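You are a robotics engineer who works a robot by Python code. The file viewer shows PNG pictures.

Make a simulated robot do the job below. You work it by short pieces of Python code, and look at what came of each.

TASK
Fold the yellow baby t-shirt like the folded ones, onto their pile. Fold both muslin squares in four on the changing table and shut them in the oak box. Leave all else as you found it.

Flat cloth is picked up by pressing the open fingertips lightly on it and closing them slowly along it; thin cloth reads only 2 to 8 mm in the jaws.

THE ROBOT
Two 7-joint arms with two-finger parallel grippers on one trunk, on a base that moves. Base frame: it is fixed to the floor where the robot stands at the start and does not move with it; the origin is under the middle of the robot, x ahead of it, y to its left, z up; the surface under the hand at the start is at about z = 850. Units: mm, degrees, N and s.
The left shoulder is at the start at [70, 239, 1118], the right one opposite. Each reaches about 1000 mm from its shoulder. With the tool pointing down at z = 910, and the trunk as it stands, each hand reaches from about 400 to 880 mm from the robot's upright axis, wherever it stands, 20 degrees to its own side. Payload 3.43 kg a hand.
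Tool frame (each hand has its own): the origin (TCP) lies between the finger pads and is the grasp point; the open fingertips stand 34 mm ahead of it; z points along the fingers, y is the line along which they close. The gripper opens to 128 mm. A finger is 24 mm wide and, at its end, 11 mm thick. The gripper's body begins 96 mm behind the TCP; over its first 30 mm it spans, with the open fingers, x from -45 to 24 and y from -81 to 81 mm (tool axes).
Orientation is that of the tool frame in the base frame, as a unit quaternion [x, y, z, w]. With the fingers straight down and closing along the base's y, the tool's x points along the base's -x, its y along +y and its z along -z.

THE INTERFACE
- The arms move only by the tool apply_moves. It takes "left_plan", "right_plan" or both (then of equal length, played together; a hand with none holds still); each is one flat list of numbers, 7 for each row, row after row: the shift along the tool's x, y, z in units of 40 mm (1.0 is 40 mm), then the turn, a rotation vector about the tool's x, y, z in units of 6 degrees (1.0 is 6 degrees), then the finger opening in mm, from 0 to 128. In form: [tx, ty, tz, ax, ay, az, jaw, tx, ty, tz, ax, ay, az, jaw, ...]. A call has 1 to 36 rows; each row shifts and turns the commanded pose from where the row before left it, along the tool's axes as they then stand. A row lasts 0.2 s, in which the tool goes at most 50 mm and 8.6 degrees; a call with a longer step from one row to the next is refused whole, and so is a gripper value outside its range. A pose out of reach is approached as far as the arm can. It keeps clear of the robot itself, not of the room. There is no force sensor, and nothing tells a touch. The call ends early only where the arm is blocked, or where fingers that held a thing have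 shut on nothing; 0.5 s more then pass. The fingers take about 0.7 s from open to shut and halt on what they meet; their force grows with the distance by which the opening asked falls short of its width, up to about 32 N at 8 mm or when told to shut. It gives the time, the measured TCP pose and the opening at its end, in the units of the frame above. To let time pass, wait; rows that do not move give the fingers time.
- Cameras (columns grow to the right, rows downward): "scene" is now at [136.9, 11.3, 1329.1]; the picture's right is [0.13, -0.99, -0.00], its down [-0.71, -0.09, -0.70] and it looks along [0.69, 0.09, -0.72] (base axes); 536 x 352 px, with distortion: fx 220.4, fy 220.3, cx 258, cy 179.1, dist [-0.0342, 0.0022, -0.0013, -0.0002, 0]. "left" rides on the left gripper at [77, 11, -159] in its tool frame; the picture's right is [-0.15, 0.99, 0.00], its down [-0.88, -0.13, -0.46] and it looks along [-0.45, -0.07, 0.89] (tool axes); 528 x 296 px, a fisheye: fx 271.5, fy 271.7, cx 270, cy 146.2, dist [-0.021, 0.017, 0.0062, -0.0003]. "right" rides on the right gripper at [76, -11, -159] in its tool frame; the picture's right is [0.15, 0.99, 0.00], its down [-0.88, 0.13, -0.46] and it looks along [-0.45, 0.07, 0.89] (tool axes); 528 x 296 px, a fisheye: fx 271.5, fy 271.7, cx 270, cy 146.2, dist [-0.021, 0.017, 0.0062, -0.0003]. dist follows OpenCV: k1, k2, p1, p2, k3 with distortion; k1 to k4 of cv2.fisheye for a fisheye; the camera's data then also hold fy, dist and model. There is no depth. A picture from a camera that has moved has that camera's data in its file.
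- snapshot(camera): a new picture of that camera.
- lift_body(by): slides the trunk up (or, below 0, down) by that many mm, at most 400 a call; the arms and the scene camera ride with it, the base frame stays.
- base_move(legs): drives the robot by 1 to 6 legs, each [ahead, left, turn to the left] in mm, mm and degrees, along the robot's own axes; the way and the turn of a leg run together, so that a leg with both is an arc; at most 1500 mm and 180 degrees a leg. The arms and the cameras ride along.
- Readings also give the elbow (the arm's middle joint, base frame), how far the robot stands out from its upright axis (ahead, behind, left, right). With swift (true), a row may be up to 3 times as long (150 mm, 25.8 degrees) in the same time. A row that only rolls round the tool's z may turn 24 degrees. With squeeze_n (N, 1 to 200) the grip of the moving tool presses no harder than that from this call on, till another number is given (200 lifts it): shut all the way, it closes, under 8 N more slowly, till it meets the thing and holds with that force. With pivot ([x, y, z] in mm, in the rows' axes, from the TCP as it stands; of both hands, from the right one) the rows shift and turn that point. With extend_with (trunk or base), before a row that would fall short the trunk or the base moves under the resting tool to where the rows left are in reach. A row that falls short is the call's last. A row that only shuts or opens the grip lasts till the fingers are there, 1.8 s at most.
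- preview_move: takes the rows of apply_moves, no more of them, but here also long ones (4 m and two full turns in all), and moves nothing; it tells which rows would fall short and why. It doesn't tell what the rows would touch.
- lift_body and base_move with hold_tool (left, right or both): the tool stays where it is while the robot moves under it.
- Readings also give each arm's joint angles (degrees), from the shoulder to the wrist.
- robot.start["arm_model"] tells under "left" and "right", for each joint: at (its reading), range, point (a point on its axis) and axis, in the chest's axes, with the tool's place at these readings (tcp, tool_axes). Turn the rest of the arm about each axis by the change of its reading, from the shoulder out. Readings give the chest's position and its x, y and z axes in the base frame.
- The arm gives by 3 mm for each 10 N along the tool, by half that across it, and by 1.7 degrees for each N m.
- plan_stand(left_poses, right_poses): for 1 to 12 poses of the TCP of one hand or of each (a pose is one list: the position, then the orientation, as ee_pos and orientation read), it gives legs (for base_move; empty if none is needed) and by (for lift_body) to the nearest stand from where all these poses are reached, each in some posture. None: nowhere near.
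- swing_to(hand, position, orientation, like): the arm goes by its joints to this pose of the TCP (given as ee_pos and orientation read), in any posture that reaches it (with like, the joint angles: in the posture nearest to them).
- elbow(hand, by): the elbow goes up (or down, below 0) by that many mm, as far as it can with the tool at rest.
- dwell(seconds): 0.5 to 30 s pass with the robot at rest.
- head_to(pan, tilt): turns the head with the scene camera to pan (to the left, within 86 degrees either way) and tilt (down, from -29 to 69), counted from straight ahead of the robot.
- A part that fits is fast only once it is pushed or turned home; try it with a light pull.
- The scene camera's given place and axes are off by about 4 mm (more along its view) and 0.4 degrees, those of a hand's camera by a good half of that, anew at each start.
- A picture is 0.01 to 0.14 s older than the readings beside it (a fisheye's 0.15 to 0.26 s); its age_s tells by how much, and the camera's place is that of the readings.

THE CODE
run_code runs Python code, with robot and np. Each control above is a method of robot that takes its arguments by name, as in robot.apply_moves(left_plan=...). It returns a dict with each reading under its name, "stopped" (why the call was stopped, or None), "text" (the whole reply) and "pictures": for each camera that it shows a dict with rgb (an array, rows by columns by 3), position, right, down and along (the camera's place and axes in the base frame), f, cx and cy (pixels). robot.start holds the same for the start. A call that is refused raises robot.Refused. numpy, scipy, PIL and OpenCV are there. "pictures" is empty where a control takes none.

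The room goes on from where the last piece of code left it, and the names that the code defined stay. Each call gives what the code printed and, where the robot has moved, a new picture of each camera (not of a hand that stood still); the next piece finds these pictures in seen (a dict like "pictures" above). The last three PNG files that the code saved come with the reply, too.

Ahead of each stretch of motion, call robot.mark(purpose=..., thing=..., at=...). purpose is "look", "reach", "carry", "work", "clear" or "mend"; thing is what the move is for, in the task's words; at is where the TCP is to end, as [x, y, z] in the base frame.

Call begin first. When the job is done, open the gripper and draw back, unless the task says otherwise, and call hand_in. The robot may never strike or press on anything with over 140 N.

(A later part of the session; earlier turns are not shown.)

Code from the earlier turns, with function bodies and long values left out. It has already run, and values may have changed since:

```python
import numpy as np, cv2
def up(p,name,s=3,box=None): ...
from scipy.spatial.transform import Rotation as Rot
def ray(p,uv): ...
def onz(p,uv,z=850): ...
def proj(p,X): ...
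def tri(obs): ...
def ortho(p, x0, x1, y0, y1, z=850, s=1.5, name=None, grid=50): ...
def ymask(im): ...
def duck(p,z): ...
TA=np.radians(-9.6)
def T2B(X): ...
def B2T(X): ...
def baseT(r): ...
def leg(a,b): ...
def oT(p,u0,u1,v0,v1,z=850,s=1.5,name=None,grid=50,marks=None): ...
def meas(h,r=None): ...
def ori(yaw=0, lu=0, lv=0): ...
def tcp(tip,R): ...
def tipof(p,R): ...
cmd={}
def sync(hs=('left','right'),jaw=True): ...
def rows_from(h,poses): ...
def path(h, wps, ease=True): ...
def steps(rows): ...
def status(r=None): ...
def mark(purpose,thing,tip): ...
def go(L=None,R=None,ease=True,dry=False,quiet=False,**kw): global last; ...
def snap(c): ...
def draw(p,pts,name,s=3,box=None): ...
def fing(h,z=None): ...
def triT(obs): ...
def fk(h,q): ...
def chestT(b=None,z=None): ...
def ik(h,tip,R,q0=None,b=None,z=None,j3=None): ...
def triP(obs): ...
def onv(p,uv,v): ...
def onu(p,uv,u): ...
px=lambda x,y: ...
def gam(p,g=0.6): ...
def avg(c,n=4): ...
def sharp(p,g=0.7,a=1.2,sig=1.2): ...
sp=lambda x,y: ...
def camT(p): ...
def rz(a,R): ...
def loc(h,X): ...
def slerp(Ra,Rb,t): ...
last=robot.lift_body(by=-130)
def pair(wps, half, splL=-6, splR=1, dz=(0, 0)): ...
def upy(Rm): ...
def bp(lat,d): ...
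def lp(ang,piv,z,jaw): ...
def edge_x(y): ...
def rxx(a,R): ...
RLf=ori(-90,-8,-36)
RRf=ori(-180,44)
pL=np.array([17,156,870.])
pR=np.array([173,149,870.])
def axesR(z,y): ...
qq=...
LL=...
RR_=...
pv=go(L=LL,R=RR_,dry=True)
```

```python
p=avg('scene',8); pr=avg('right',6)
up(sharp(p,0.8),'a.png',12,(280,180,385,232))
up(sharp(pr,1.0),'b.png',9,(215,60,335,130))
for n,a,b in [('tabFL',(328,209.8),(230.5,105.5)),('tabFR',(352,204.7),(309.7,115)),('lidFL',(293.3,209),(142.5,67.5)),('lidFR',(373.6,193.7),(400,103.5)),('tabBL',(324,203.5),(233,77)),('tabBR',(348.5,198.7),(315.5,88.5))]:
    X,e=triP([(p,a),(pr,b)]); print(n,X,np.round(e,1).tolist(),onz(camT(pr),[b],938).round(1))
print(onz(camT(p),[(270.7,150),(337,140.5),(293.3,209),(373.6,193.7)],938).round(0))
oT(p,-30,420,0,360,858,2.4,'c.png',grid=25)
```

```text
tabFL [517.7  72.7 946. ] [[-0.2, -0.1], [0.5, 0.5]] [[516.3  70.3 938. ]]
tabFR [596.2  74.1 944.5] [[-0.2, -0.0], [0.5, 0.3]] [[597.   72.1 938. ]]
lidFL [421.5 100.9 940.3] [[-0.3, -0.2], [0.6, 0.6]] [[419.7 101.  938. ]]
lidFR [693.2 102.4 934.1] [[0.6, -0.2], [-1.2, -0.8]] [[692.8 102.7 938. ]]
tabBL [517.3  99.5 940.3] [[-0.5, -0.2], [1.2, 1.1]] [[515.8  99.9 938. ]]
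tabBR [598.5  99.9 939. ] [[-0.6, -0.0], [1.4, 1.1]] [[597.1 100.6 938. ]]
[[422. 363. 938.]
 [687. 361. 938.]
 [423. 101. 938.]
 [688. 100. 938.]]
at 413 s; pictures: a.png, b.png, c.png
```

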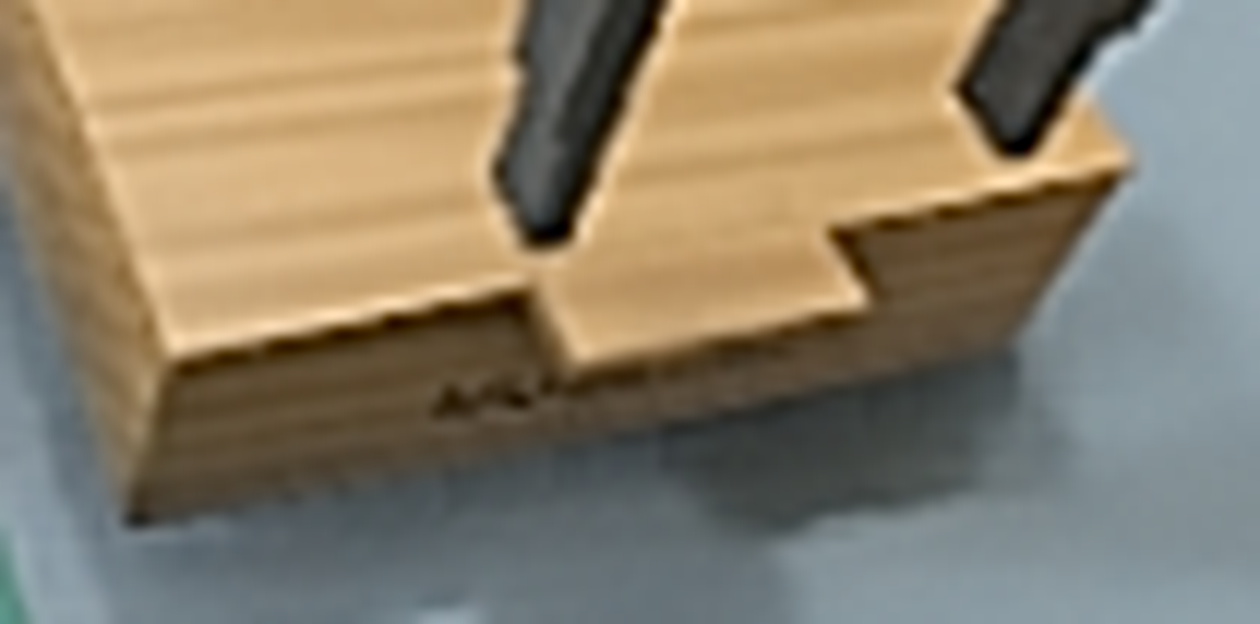

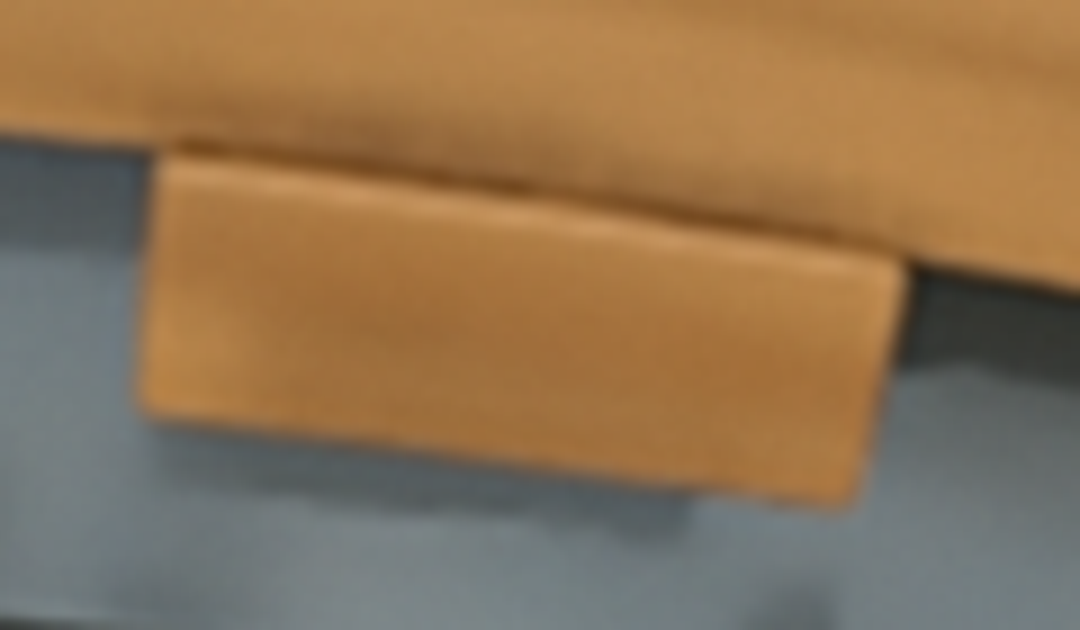

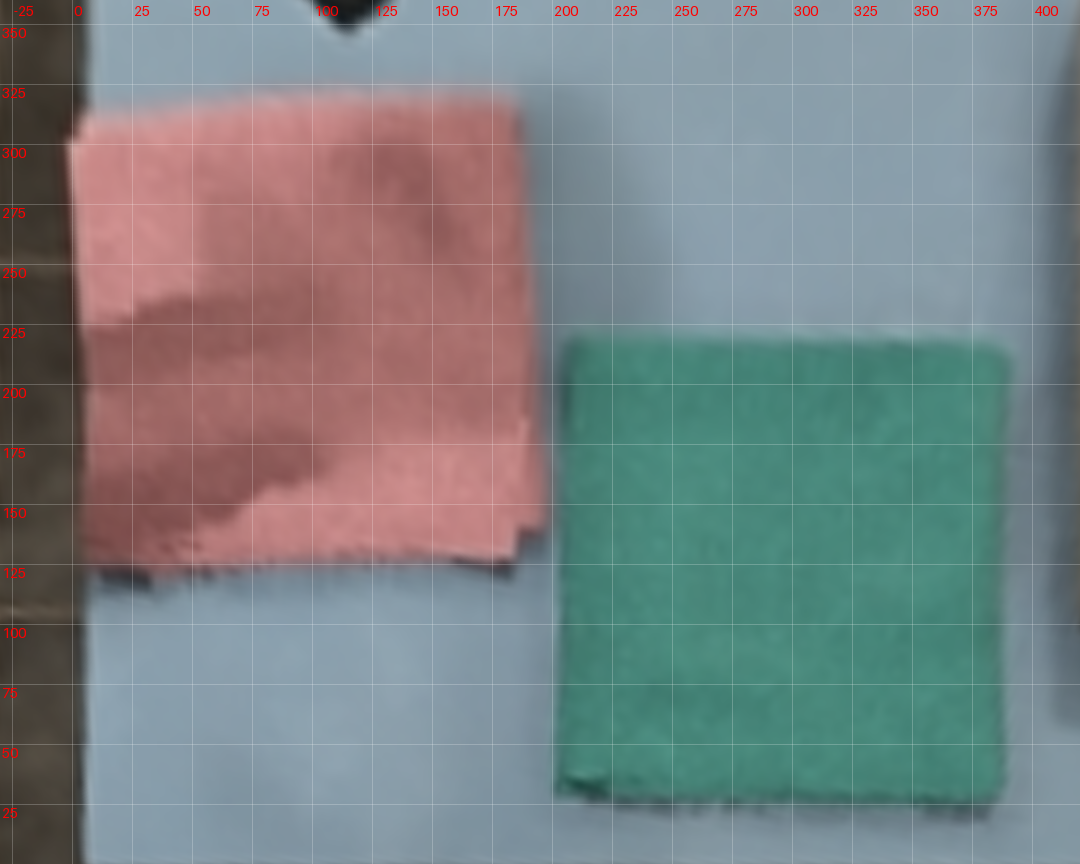

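```python
QL=ori(-180,0,0)
mark('reach','oak box lid',(557,83,929))
go(R=[(6,(556.5,82.5,928),QL,100),(3,None,None,60),(1,None,None,60)])
HV,HZ=366.,934.
def lidpt(th,lean=0,r=282.,u=556.5,drop=9):
    t=np.radians(th); l=np.radians(lean)
    g=np.array([u,HV-r*np.cos(t)+3*np.sin(t),HZ+r*np.sin(t)+3*np.cos(t)])
    return g-drop*np.array([0,np.sin(l),np.cos(l)])+np.array([0,-1.5*np.cos(t),0])
mark('work','oak box lid',lidpt(5))
go(R=[(4,lidpt(5),QL,60)])
p=avg('scene',4); up(sharp(p,0.9),'a.png',7,(255,125,400,240))
```

```text
left tip [149.6 258.5 999.3] err [-0.5 -1.3 -0.8] deg 0.5 gap 45.9 j [82, 43, -89, 102, 104, -57, -37]
right tip [557.1  82.5 929.4] err [0.6 0.3 1.4] deg 0.4 gap 79.5 j [80, 67, -95, 132, -102, 83, 66]
t 416.1 stopped None chest z 1289.1 base [ 219.9 -347.9   89.4]
["right joints allow a turn about the tool's z of: [100.0, -240.0]"]
left tip [149.5 258.8 999.2] err [-0.6 -1.  -0.9] deg 0.5 gap 45.9 j [82, 43, -89, 102, 104, -57, -36]
right tip [556.9  83.7 953.1] err [0.4 0.6 0.5] deg 1.2 gap 79.9 j [82, 67, -93, 132, -98, 85, 65]
t 417.3 stopped None chest z 1289.0 base [ 219.8 -347.8   89.5]
["right joints allow a turn about the tool's z of: [100.0, -230.0]"]
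at 417 s; pictures: scene, right, a.png
```

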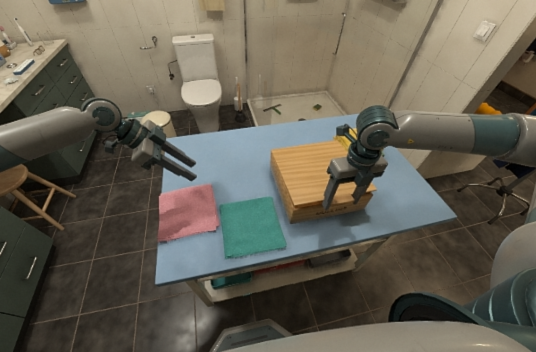

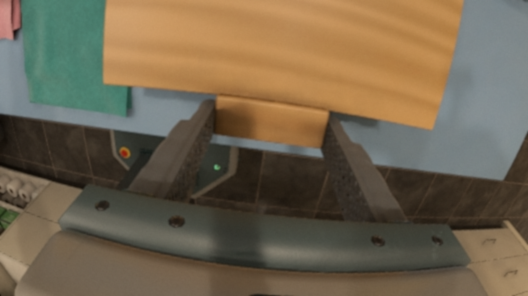

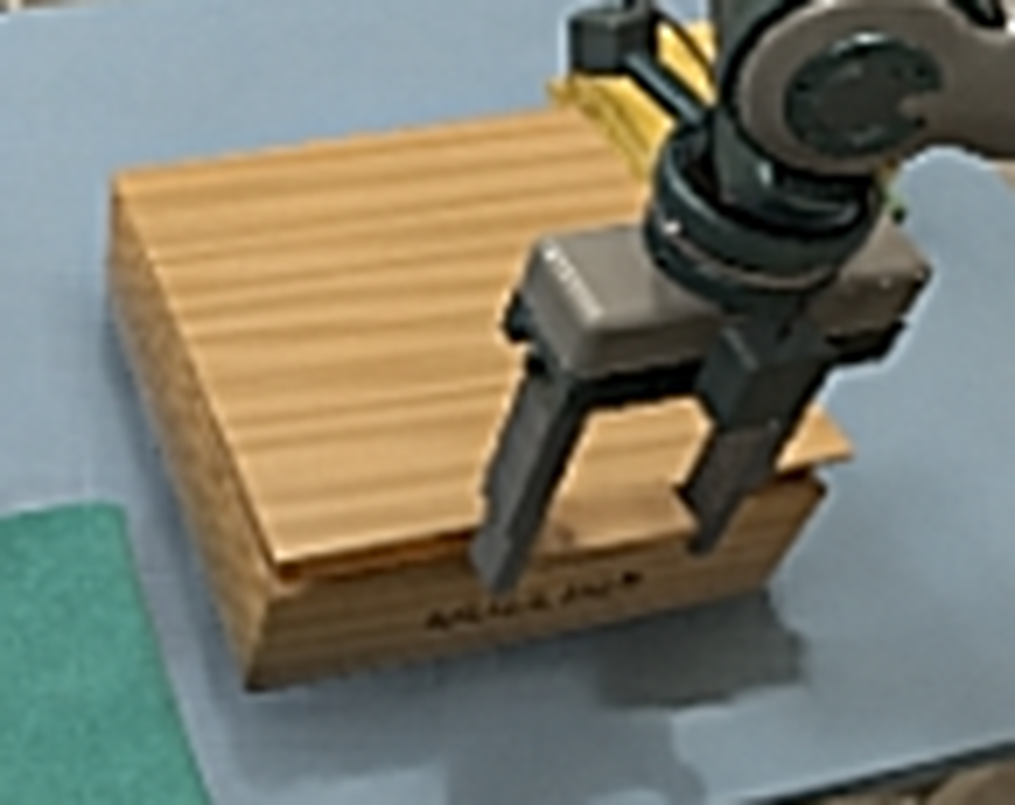

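```python
W=[(3,lidpt(th),QL,60) for th in (16,27,38,49,60)]
pv=go(R=W,dry=True)
if 'every row' in pv['text']:
    mark('work','oak box lid',W[-1][1])
    go(R=W,squeeze_n=16)
    p=avg('scene',4); up(sharp(p,0.9),'a.png',6,(250,70,420,240))
    pl=avg('left',3); up(sharp(pl,0.9),'b.png',5,(200,100,380,230))
```

```text
[(np.float64(22.2), np.float64(0.0), 15)] 1.0
every row is in reach
left tip [149.5 258.3 999.4] err [-0.6 -1.5 -0.7] deg 0.5 gap 45.9 j [82, 43, -89, 102, 104, -58, -36]
right tip [ 555.9  227.3 1172.3] err [-0.7  0.8  1.6] deg 0.7 gap 79.9 j [103, 53, -84, 102, -78, 105, 51]
t 420.8 stopped None chest z 1287.5 base [ 219.8 -347.9   89.4]
["right joints allow a turn about the tool's z of: [120.0, -220.0]"]
at 421 s; pictures: scene, right, a.png, b.png
```

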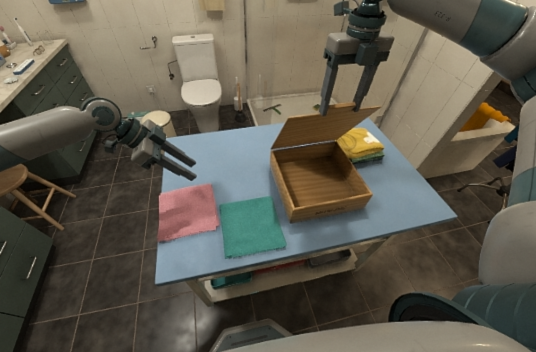

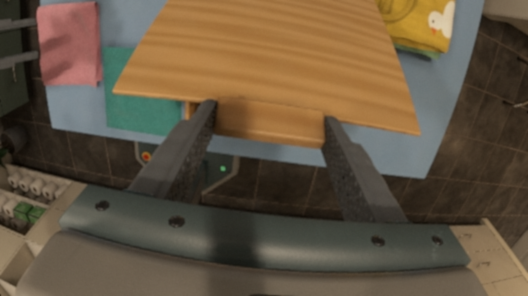

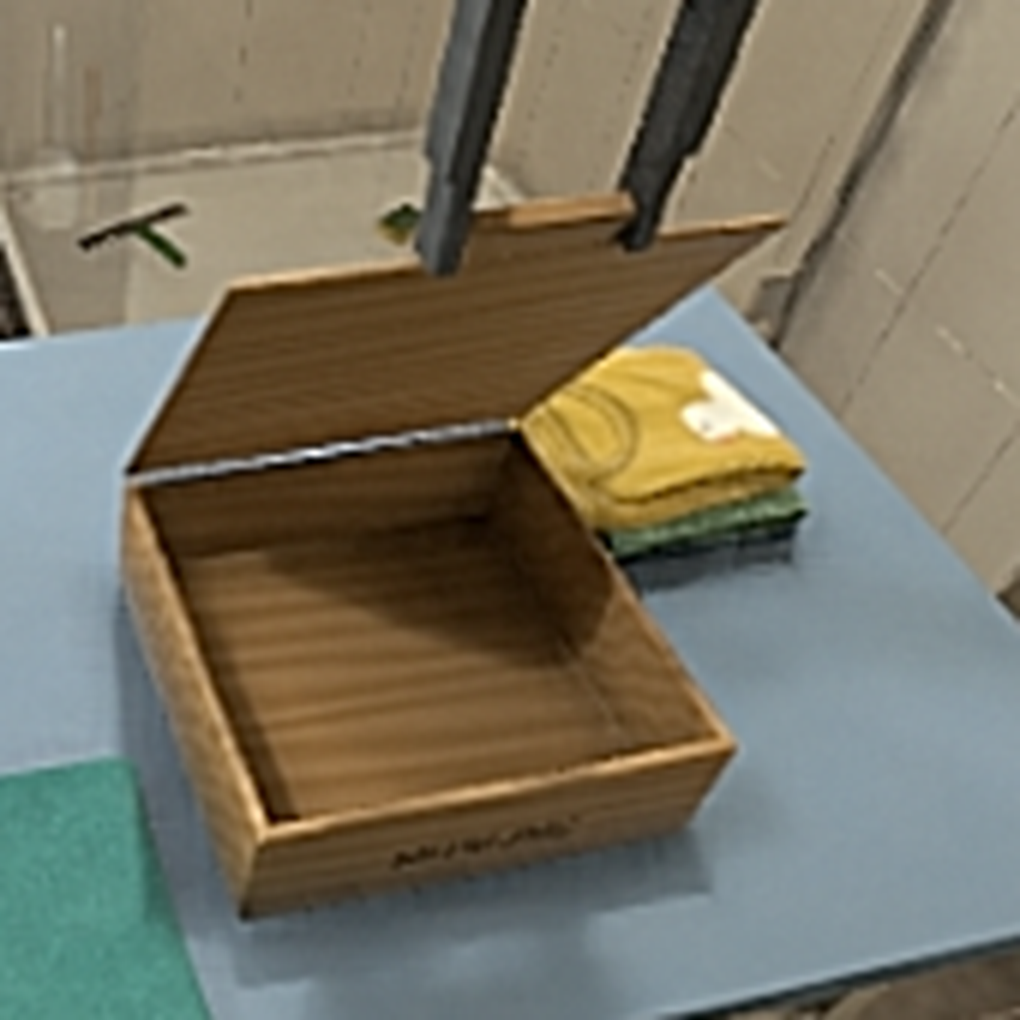

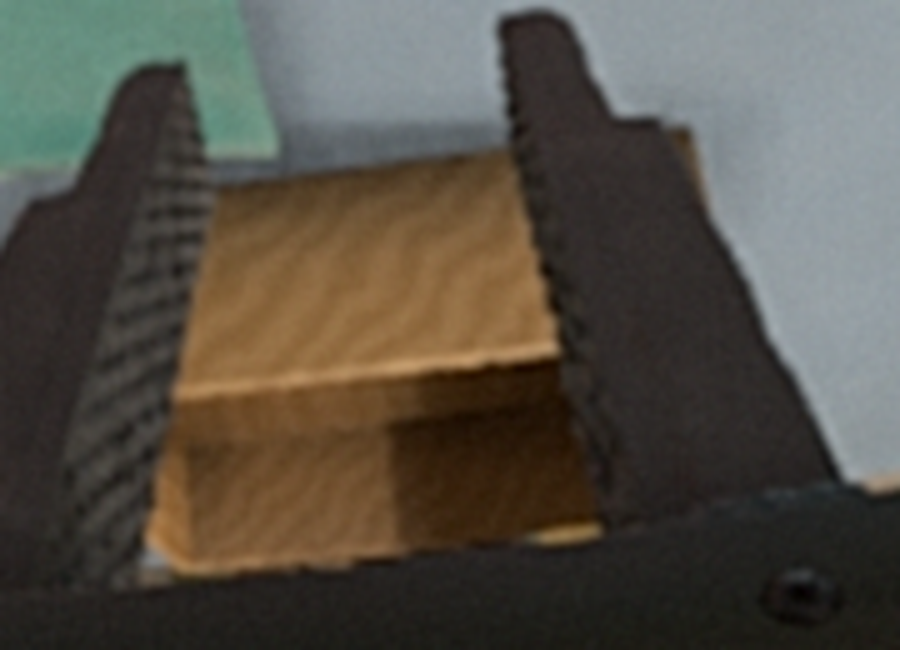

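```python
W=[(3,lidpt(th,ln),ori(-180,0,ln),60) for th,ln in ((71,-3),(82,-7),(92,-11),(100,-14))]
pv=go(R=W,dry=True)
if 'every row' in pv['text']:
    mark('work','oak box lid',W[-1][1])
    r=go(R=W)
    print((meas('right')[1]*cmd['right'][1].inv()).as_rotvec(degrees=True).round(2))
    p=avg('scene',4); up(sharp(p,0.9),'a.png',5,(240,40,420,240))
```

```text
[(np.float64(21.8), np.float64(1.3), 12)] 1.0
every row is in reach
left tip [148.8 258.3 999.3] err [-1.3 -1.4 -0.8] deg 0.5 gap 45.9 j [82, 43, -89, 102, 104, -57, -36]
right tip [ 554.6  421.6 1205.8] err [-2.   1.7  3.4] deg 1.0 gap 79.9 j [103, 38, -84, 70, -92, 95, 32]
t 423.8 stopped None chest z 1289.4 base [ 219.8 -347.9   89.5]
["right joints allow a turn about the tool's z of: [140.0, -200.0]"]
[-0.95 -0.08  0.28]
at 424 s; pictures: scene, right, a.png
```

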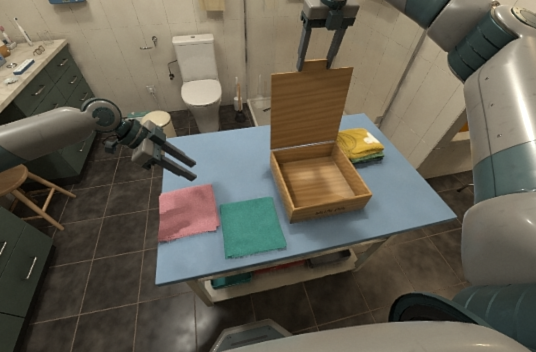

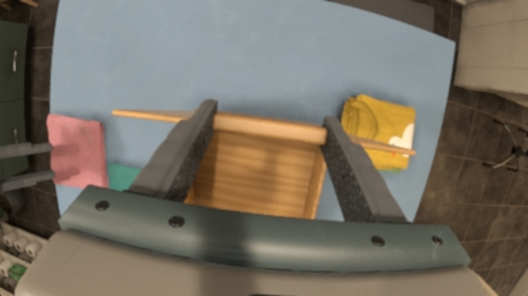

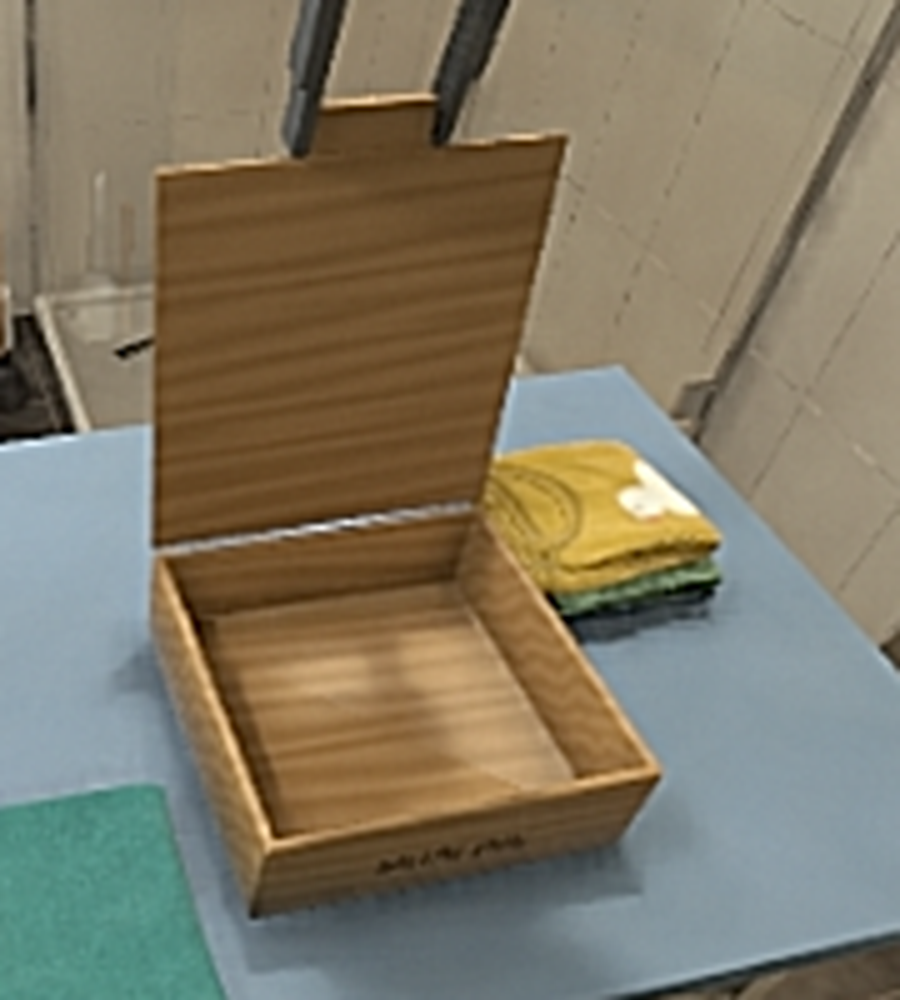

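```python
HZ=936.5
for th in (104,108,112,116):
    ln=-14-(th-100)*0.7
    mark('work','oak box lid',lidpt(th,ln))
    r=go(R=[(2,lidpt(th,ln),ori(-180,0,ln),60)],quiet=True)
    P_,R_=meas('right'); e=tipof(P_,R_)-lidpt(th,ln)
    print(th,e.round(1),(R_*cmd['right'][1].inv()).as_rotvec(degrees=True).round(2),last['right_finger_gap'])
    if e[1]<-4.0: break
p=avg('scene',4); up(sharp(p,0.9),'a.png',5,(240,40,420,240))
```

```text
["right joints allow a turn about the tool's z of: [140.0, -200.0]"]
104 [-2.4 -0.2  3.3] [-1.22 -0.13  0.33] 79.9
["right joints allow a turn about the tool's z of: [140.0, -200.0]"]
108 [-2.7  0.3  5.9] [-0.9  -0.06  0.47] 79.9
["right joints allow a turn about the tool's z of: [140.0, -200.0]"]
112 [-2.8  0.9  8.6] [-0.23 -0.12  0.49] 79.9
["right joints allow a turn about the tool's z of: [140.0, -200.0]"]
116 [-3.   1.8 11.2] [ 0.04 -0.11  0.43] 79.9
at 427 s; pictures: scene, right, a.png
```

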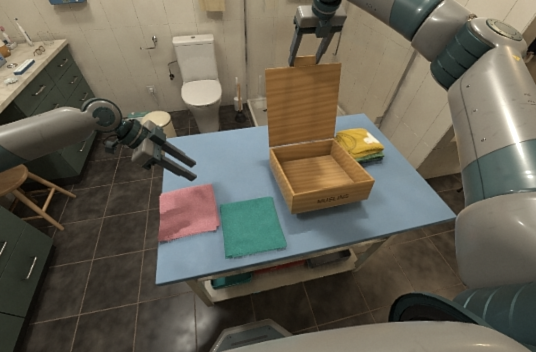

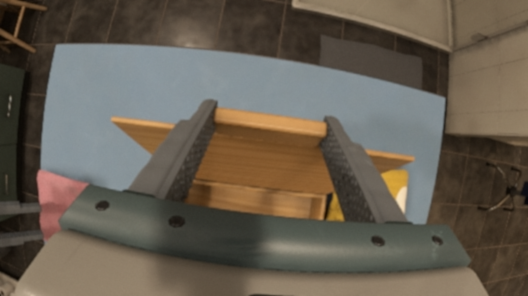

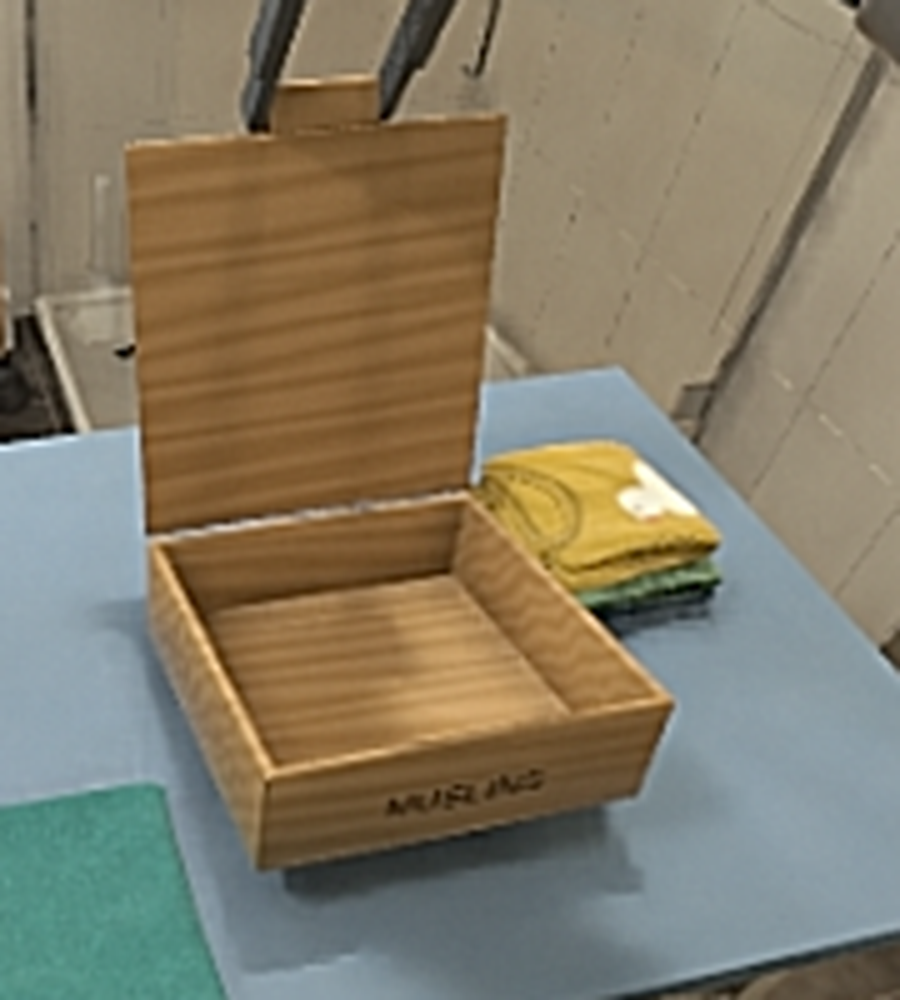

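```python
W=[(3,lidpt(th,-14-(th-100)*0.7)+[0,0,dz],ori(-180,0,-14-(th-100)*0.7),60) for th,dz in ((111,4),(106,3),(102,2))]
mark('mend','oak box',W[-1][1])
go(R=W)
print((meas('right')[1]*cmd['right'][1].inv()).as_rotvec(degrees=True).round(2))
p=avg('scene',6); up(sharp(p,0.9),'a.png',5,(240,40,420,240))
up(sharp(p,0.9),'b.png',10,(265,135,385,230))
```

```text
left tip [148.7 258.7 999.3] err [-1.4 -1.1 -0.8] deg 0.5 gap 45.9 j [82, 43, -89, 102, 104, -57, -36]
right tip [ 554.4  433.3 1206. ] err [-2.2  2.8  0.9] deg 0.4 gap 79.9 j [102, 38, -83, 71, -94, 93, 32]
t 429.6 stopped None chest z 1289.4 base [ 219.9 -347.7   89.5]
["right joints allow a turn about the tool's z of: [140.0, -200.0]"]
[ 0.35 -0.1   0.25]
at 430 s; pictures: scene, right, a.png, b.png
```

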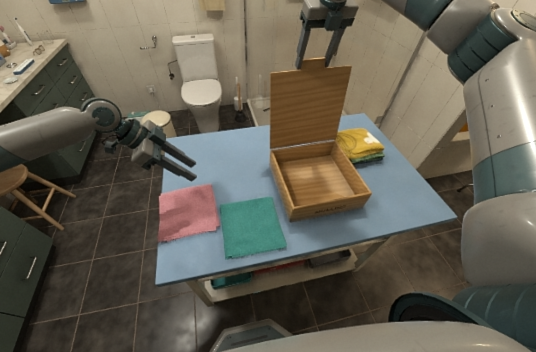

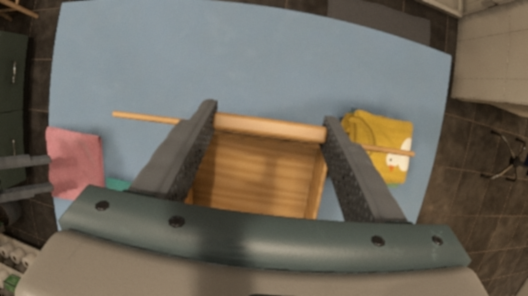

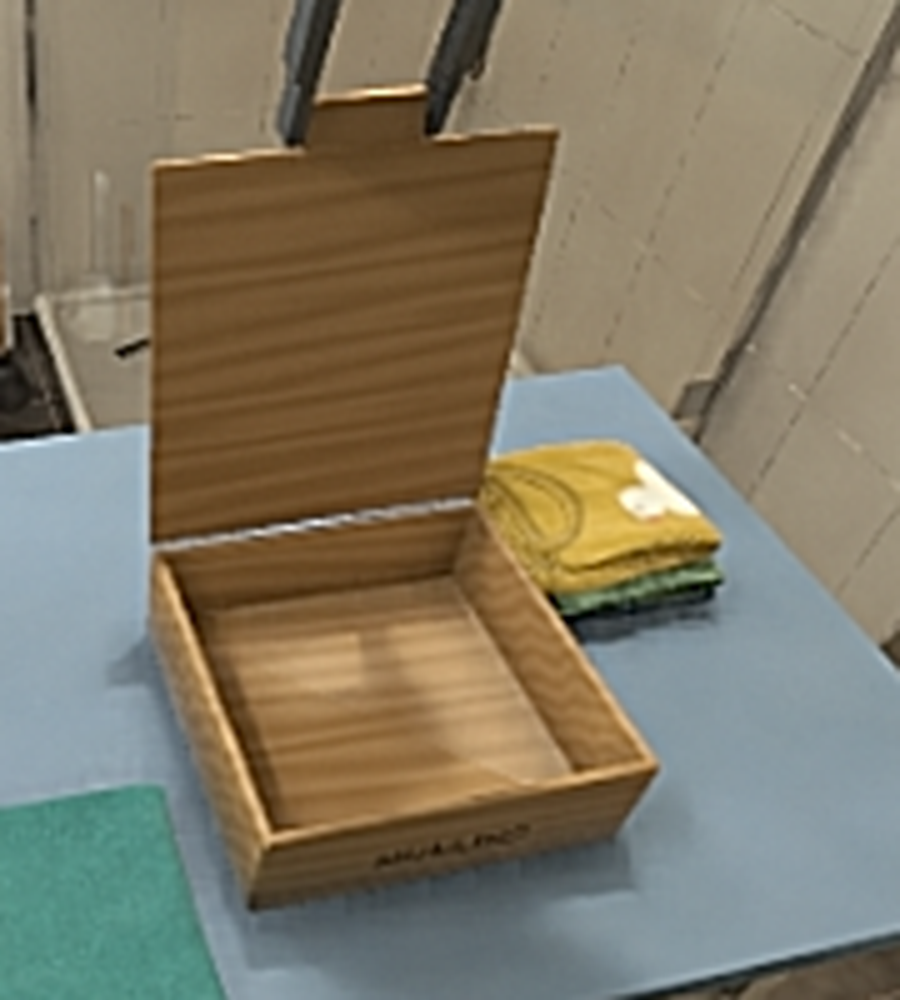

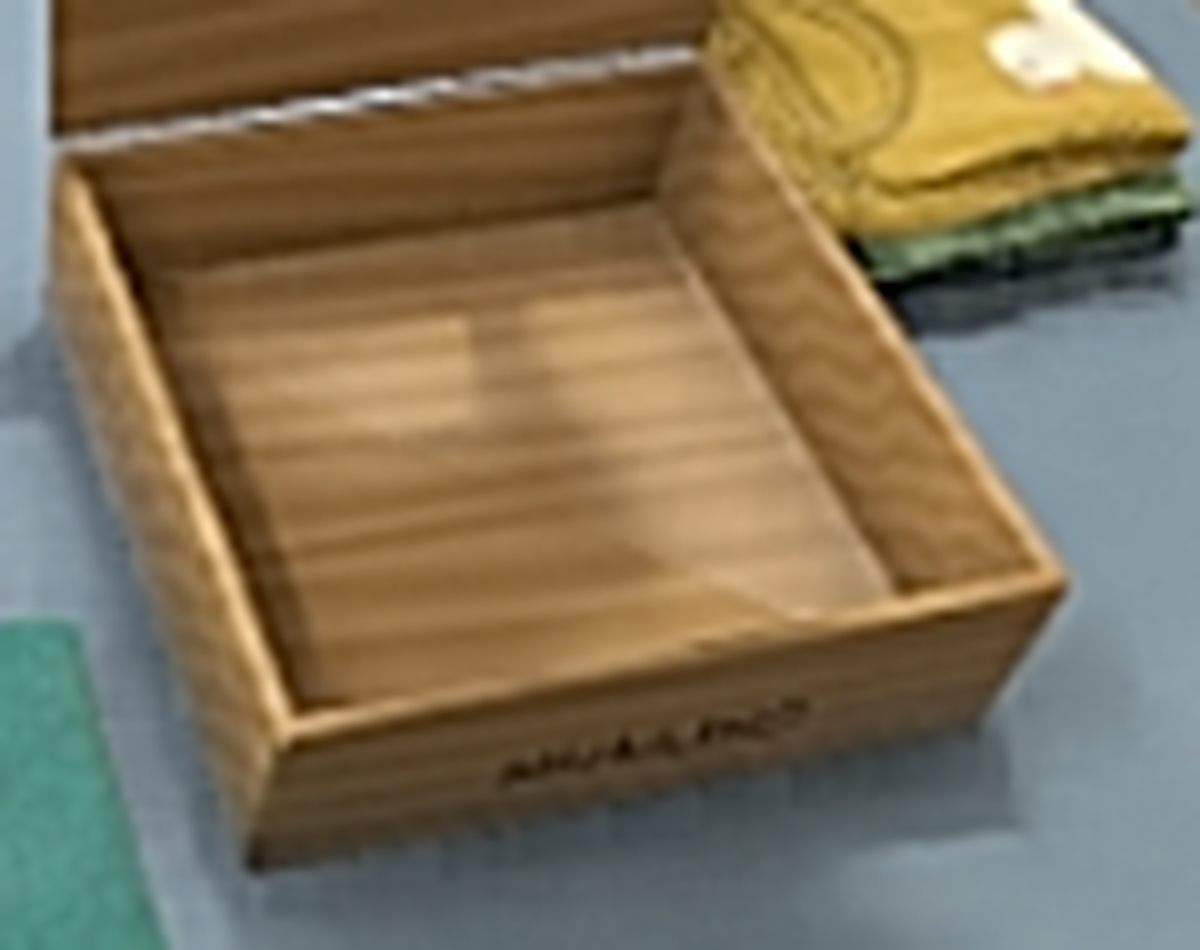

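```python
pT=tipof(*cmd['right'][:2])
mark('clear','oak box lid',pT+[0,-10,40])
go(R=[(3,None,None,106),(3,pT+[0,-10,40],None,106)],squeeze_n=200,quiet=True)
p=avg('scene',4); up(sharp(p,0.9),'a.png',5,(240,40,420,240))
print(onz(camT(p),[(271,150.3),(335.5,140),(293.7,208.7),(371.5,192.5)],934).round(0), onu(p,[(330.5,155)],684), onv(p,[(330.5,155),(281,162)],363))
print(onu(p,[(270.5,72)],421))
```

```text
["right joints allow a turn about the tool's z of: [140.0, -200.0]"]
[[424. 365. 934.]
 [685. 368. 934.]
 [425. 105. 934.]
 [686. 108. 934.]] [[684.  365.5 856. ]] [[682.1 363.  858.8]
 [468.  363.  863.9]]
[[ 421.   414.3 1200.7]]
at 432 s; pictures: scene, right, a.png
```

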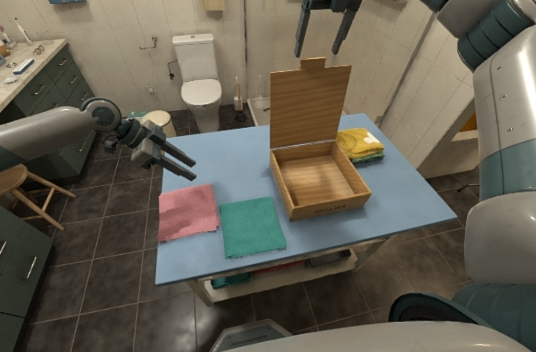

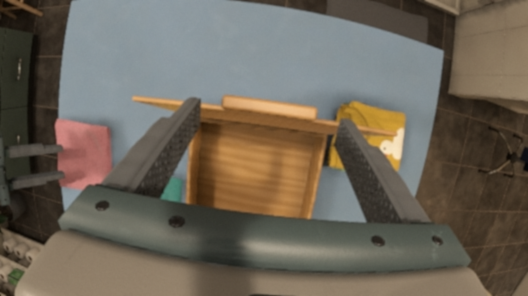

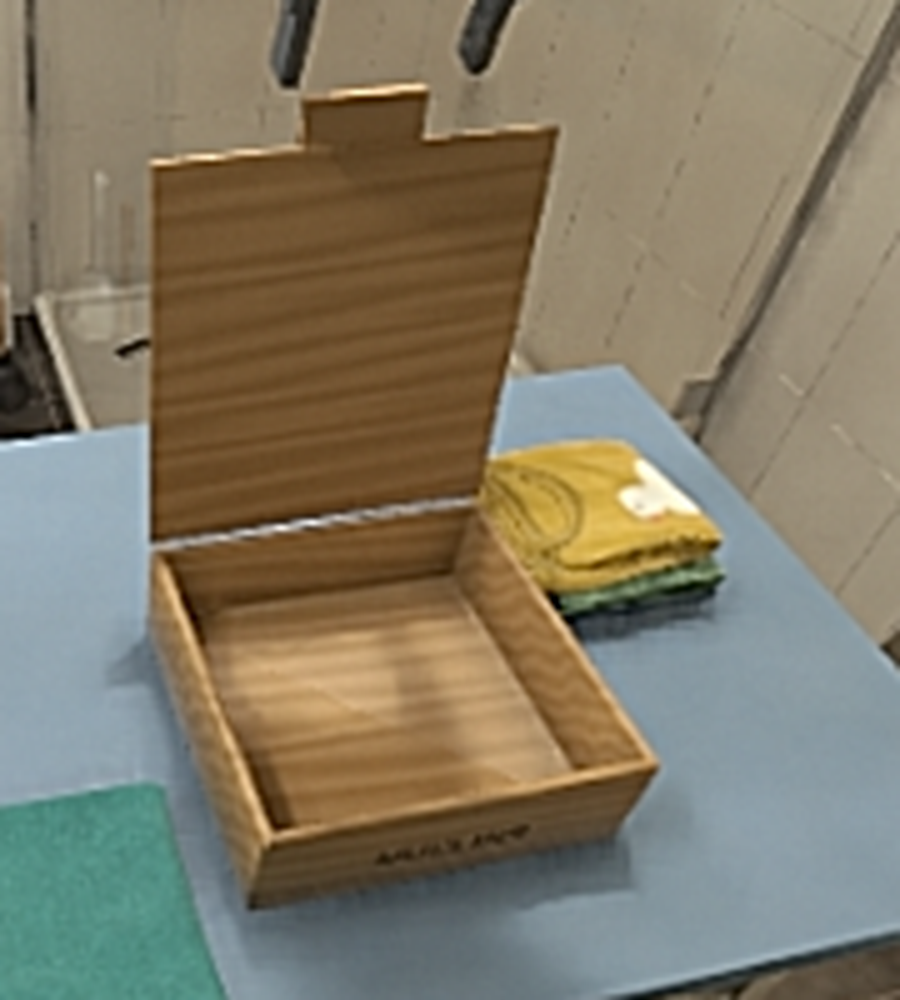

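```python
def pose2(c,ang,lean,half=73,sL=-5,sR=2):
    L,R=pair([(1,c,ang,lean,0)],half,sL,sR); return L[0][1:3],R[0][1:3]
(l1,Ql),(r1,Qr)=pose2((295,198,895),-1,3)
L=[(8,(175,235,975),ori(-90,-22,1),50),(12,l1,Ql,52)]
R=[(5,(525,320,1235),ori(-165,0,-8),90),(8,(415,215,1075),ori(-115,2,0),60),(7,r1,Qr,52)]
pv=go(L=L,R=R,dry=True)
if 'every row' in pv['text']:
    mark('reach','teal muslin square',r1)
    go(L=L,R=R)
    pl=avg('left',4); pr=avg('right',4)
    oT(pl,170,330,130,260,858,5,'a.png',grid=10); oT(pr,270,430,130,260,858,5,'b.png',grid=10)
```

```text
[(np.float64(11.4), np.float64(1.6), 20), (np.float64(35.5), np.float64(6.3), 20)] 1.0
every row is in reach
left tip [222.1 196.8 894.5] err [-0.1 -2.4 -0.5] deg 0.4 gap 51.8 j [86, 19, -104, 101, 87, -71, -8]
right tip [369.2 196.5 897.1] err [ 1.2 -0.   2.1] deg 0.3 gap 52.9 j [78, 36, -92, 108, -99, 83, -16]
t 436.9 stopped None chest z 1288.5 base [ 219.8 -347.9   89.5]
["left joints allow a turn about the tool's z of: [160.0, -180.0]", "right joints allow a turn about the tool's z of: [190.0, -150.0]"]
at 437 s; pictures: scene, right, left, a.png, b.png
```

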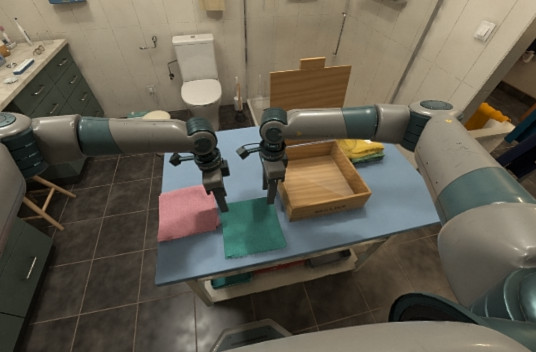

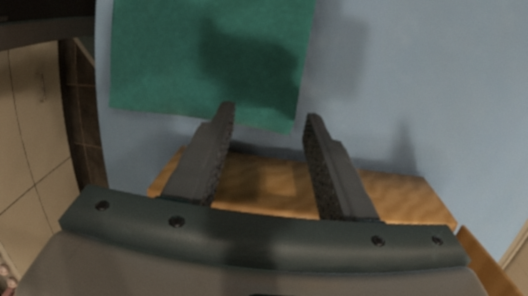

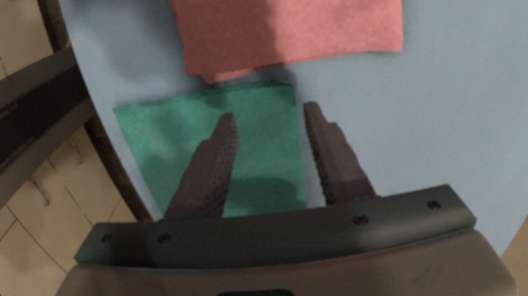

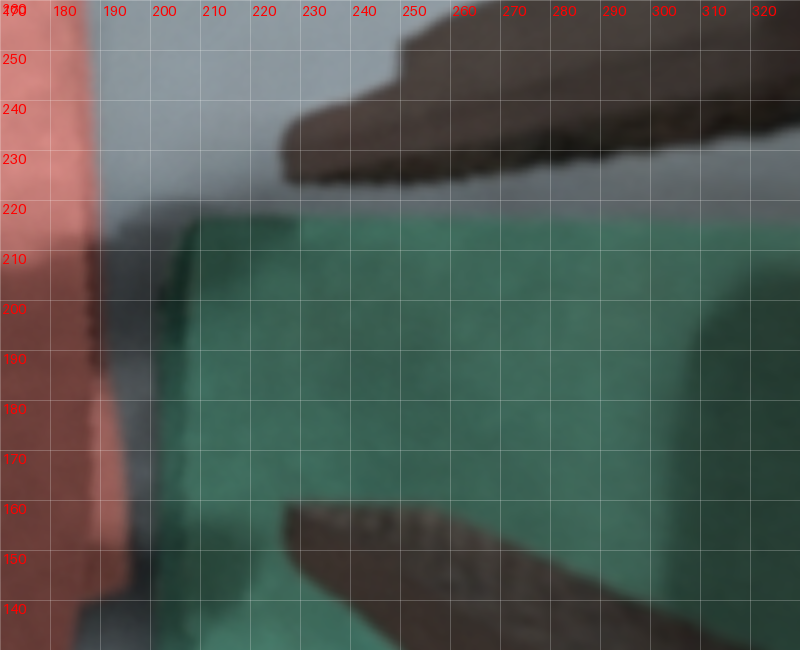

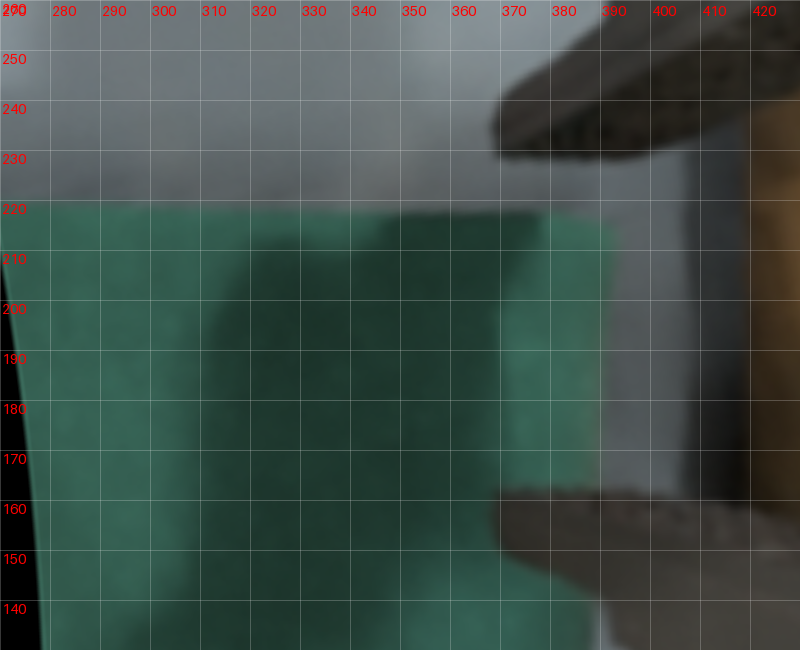

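```python
pl0=np.array([222,199.5,852.]); pr0=np.array([367.5,197.5,850.5])
mark('reach','teal muslin square',pr0)
go(L=[(4,pl0,None,50)],R=[(4,pr0,None,50)])
```

```text
left tip [222.6 197.1 853.6] err [ 0.4 -2.2  1.6] deg 0.4 gap 51.8 j [83, 18, -106, 98, 84, -68, -9]
right tip [368.2 197.2 852.8] err [ 0.7 -0.2  2.3] deg 0.3 gap 50.0 j [74, 35, -94, 105, -103, 80, -17]
t 438.0 stopped None chest z 1288.8 base [ 219.8 -347.9   89.5]
["left joints allow a turn about the tool's z of: [160.0, -180.0]", "right joints allow a turn about the tool's z of: [190.0, -150.0]"]
at 438 s; pictures: scene, right, left
```

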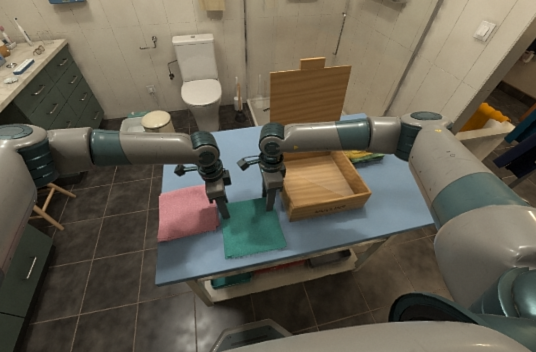

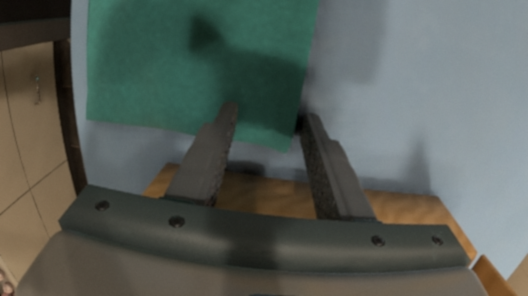

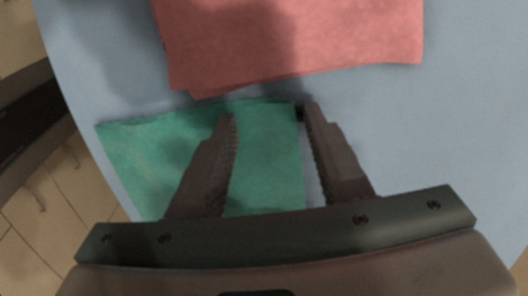

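```python
mark('work','teal muslin square',pr0+[0,-21,0])
def edgepinch(pl0,pr0,d,op=50):
    d=np.array(d,float); s=(op-8)/2
    f=lambda p:[(1,p+d*s/8,None,op),(7,p+d*s,None,op-(op-8)*7/8),(1,None,None,6),(2,None,None,0)]
    return go(L=f(pl0),R=f(pr0),ease=False)
edgepinch(pl0,pr0,(0,-1,0))
pl=avg('left',3); pr=avg('right',3); p=avg('scene',3)
up(sharp(pl,0.7),'a.png',6,(190,50,340,200)); up(sharp(pr,0.7),'b.png',6,(190,0,340,180)); up(sharp(p,0.8),'c.png',9,(205,180,300,270))
```

```text
left tip [223.4 176.5 854.9] err [ 1.2 -2.   2.9] deg 0.5 gap 12.6 j [83, 19, -106, 102, 82, -68, -6]
right tip [369.  175.4 856.3] err [ 1.5 -0.7  5.8] deg 0.7 gap 8.1 j [75, 36, -95, 109, -103, 80, -14]
t 440.9 stopped None chest z 1288.2 base [ 219.9 -347.9   89.5]
["left joints allow a turn about the tool's z of: [160.0, -180.0]", "right joints allow a turn about the tool's z of: [190.0, -160.0]"]
at 441 s; pictures: scene, right, left, a.png, b.png, c.png
```

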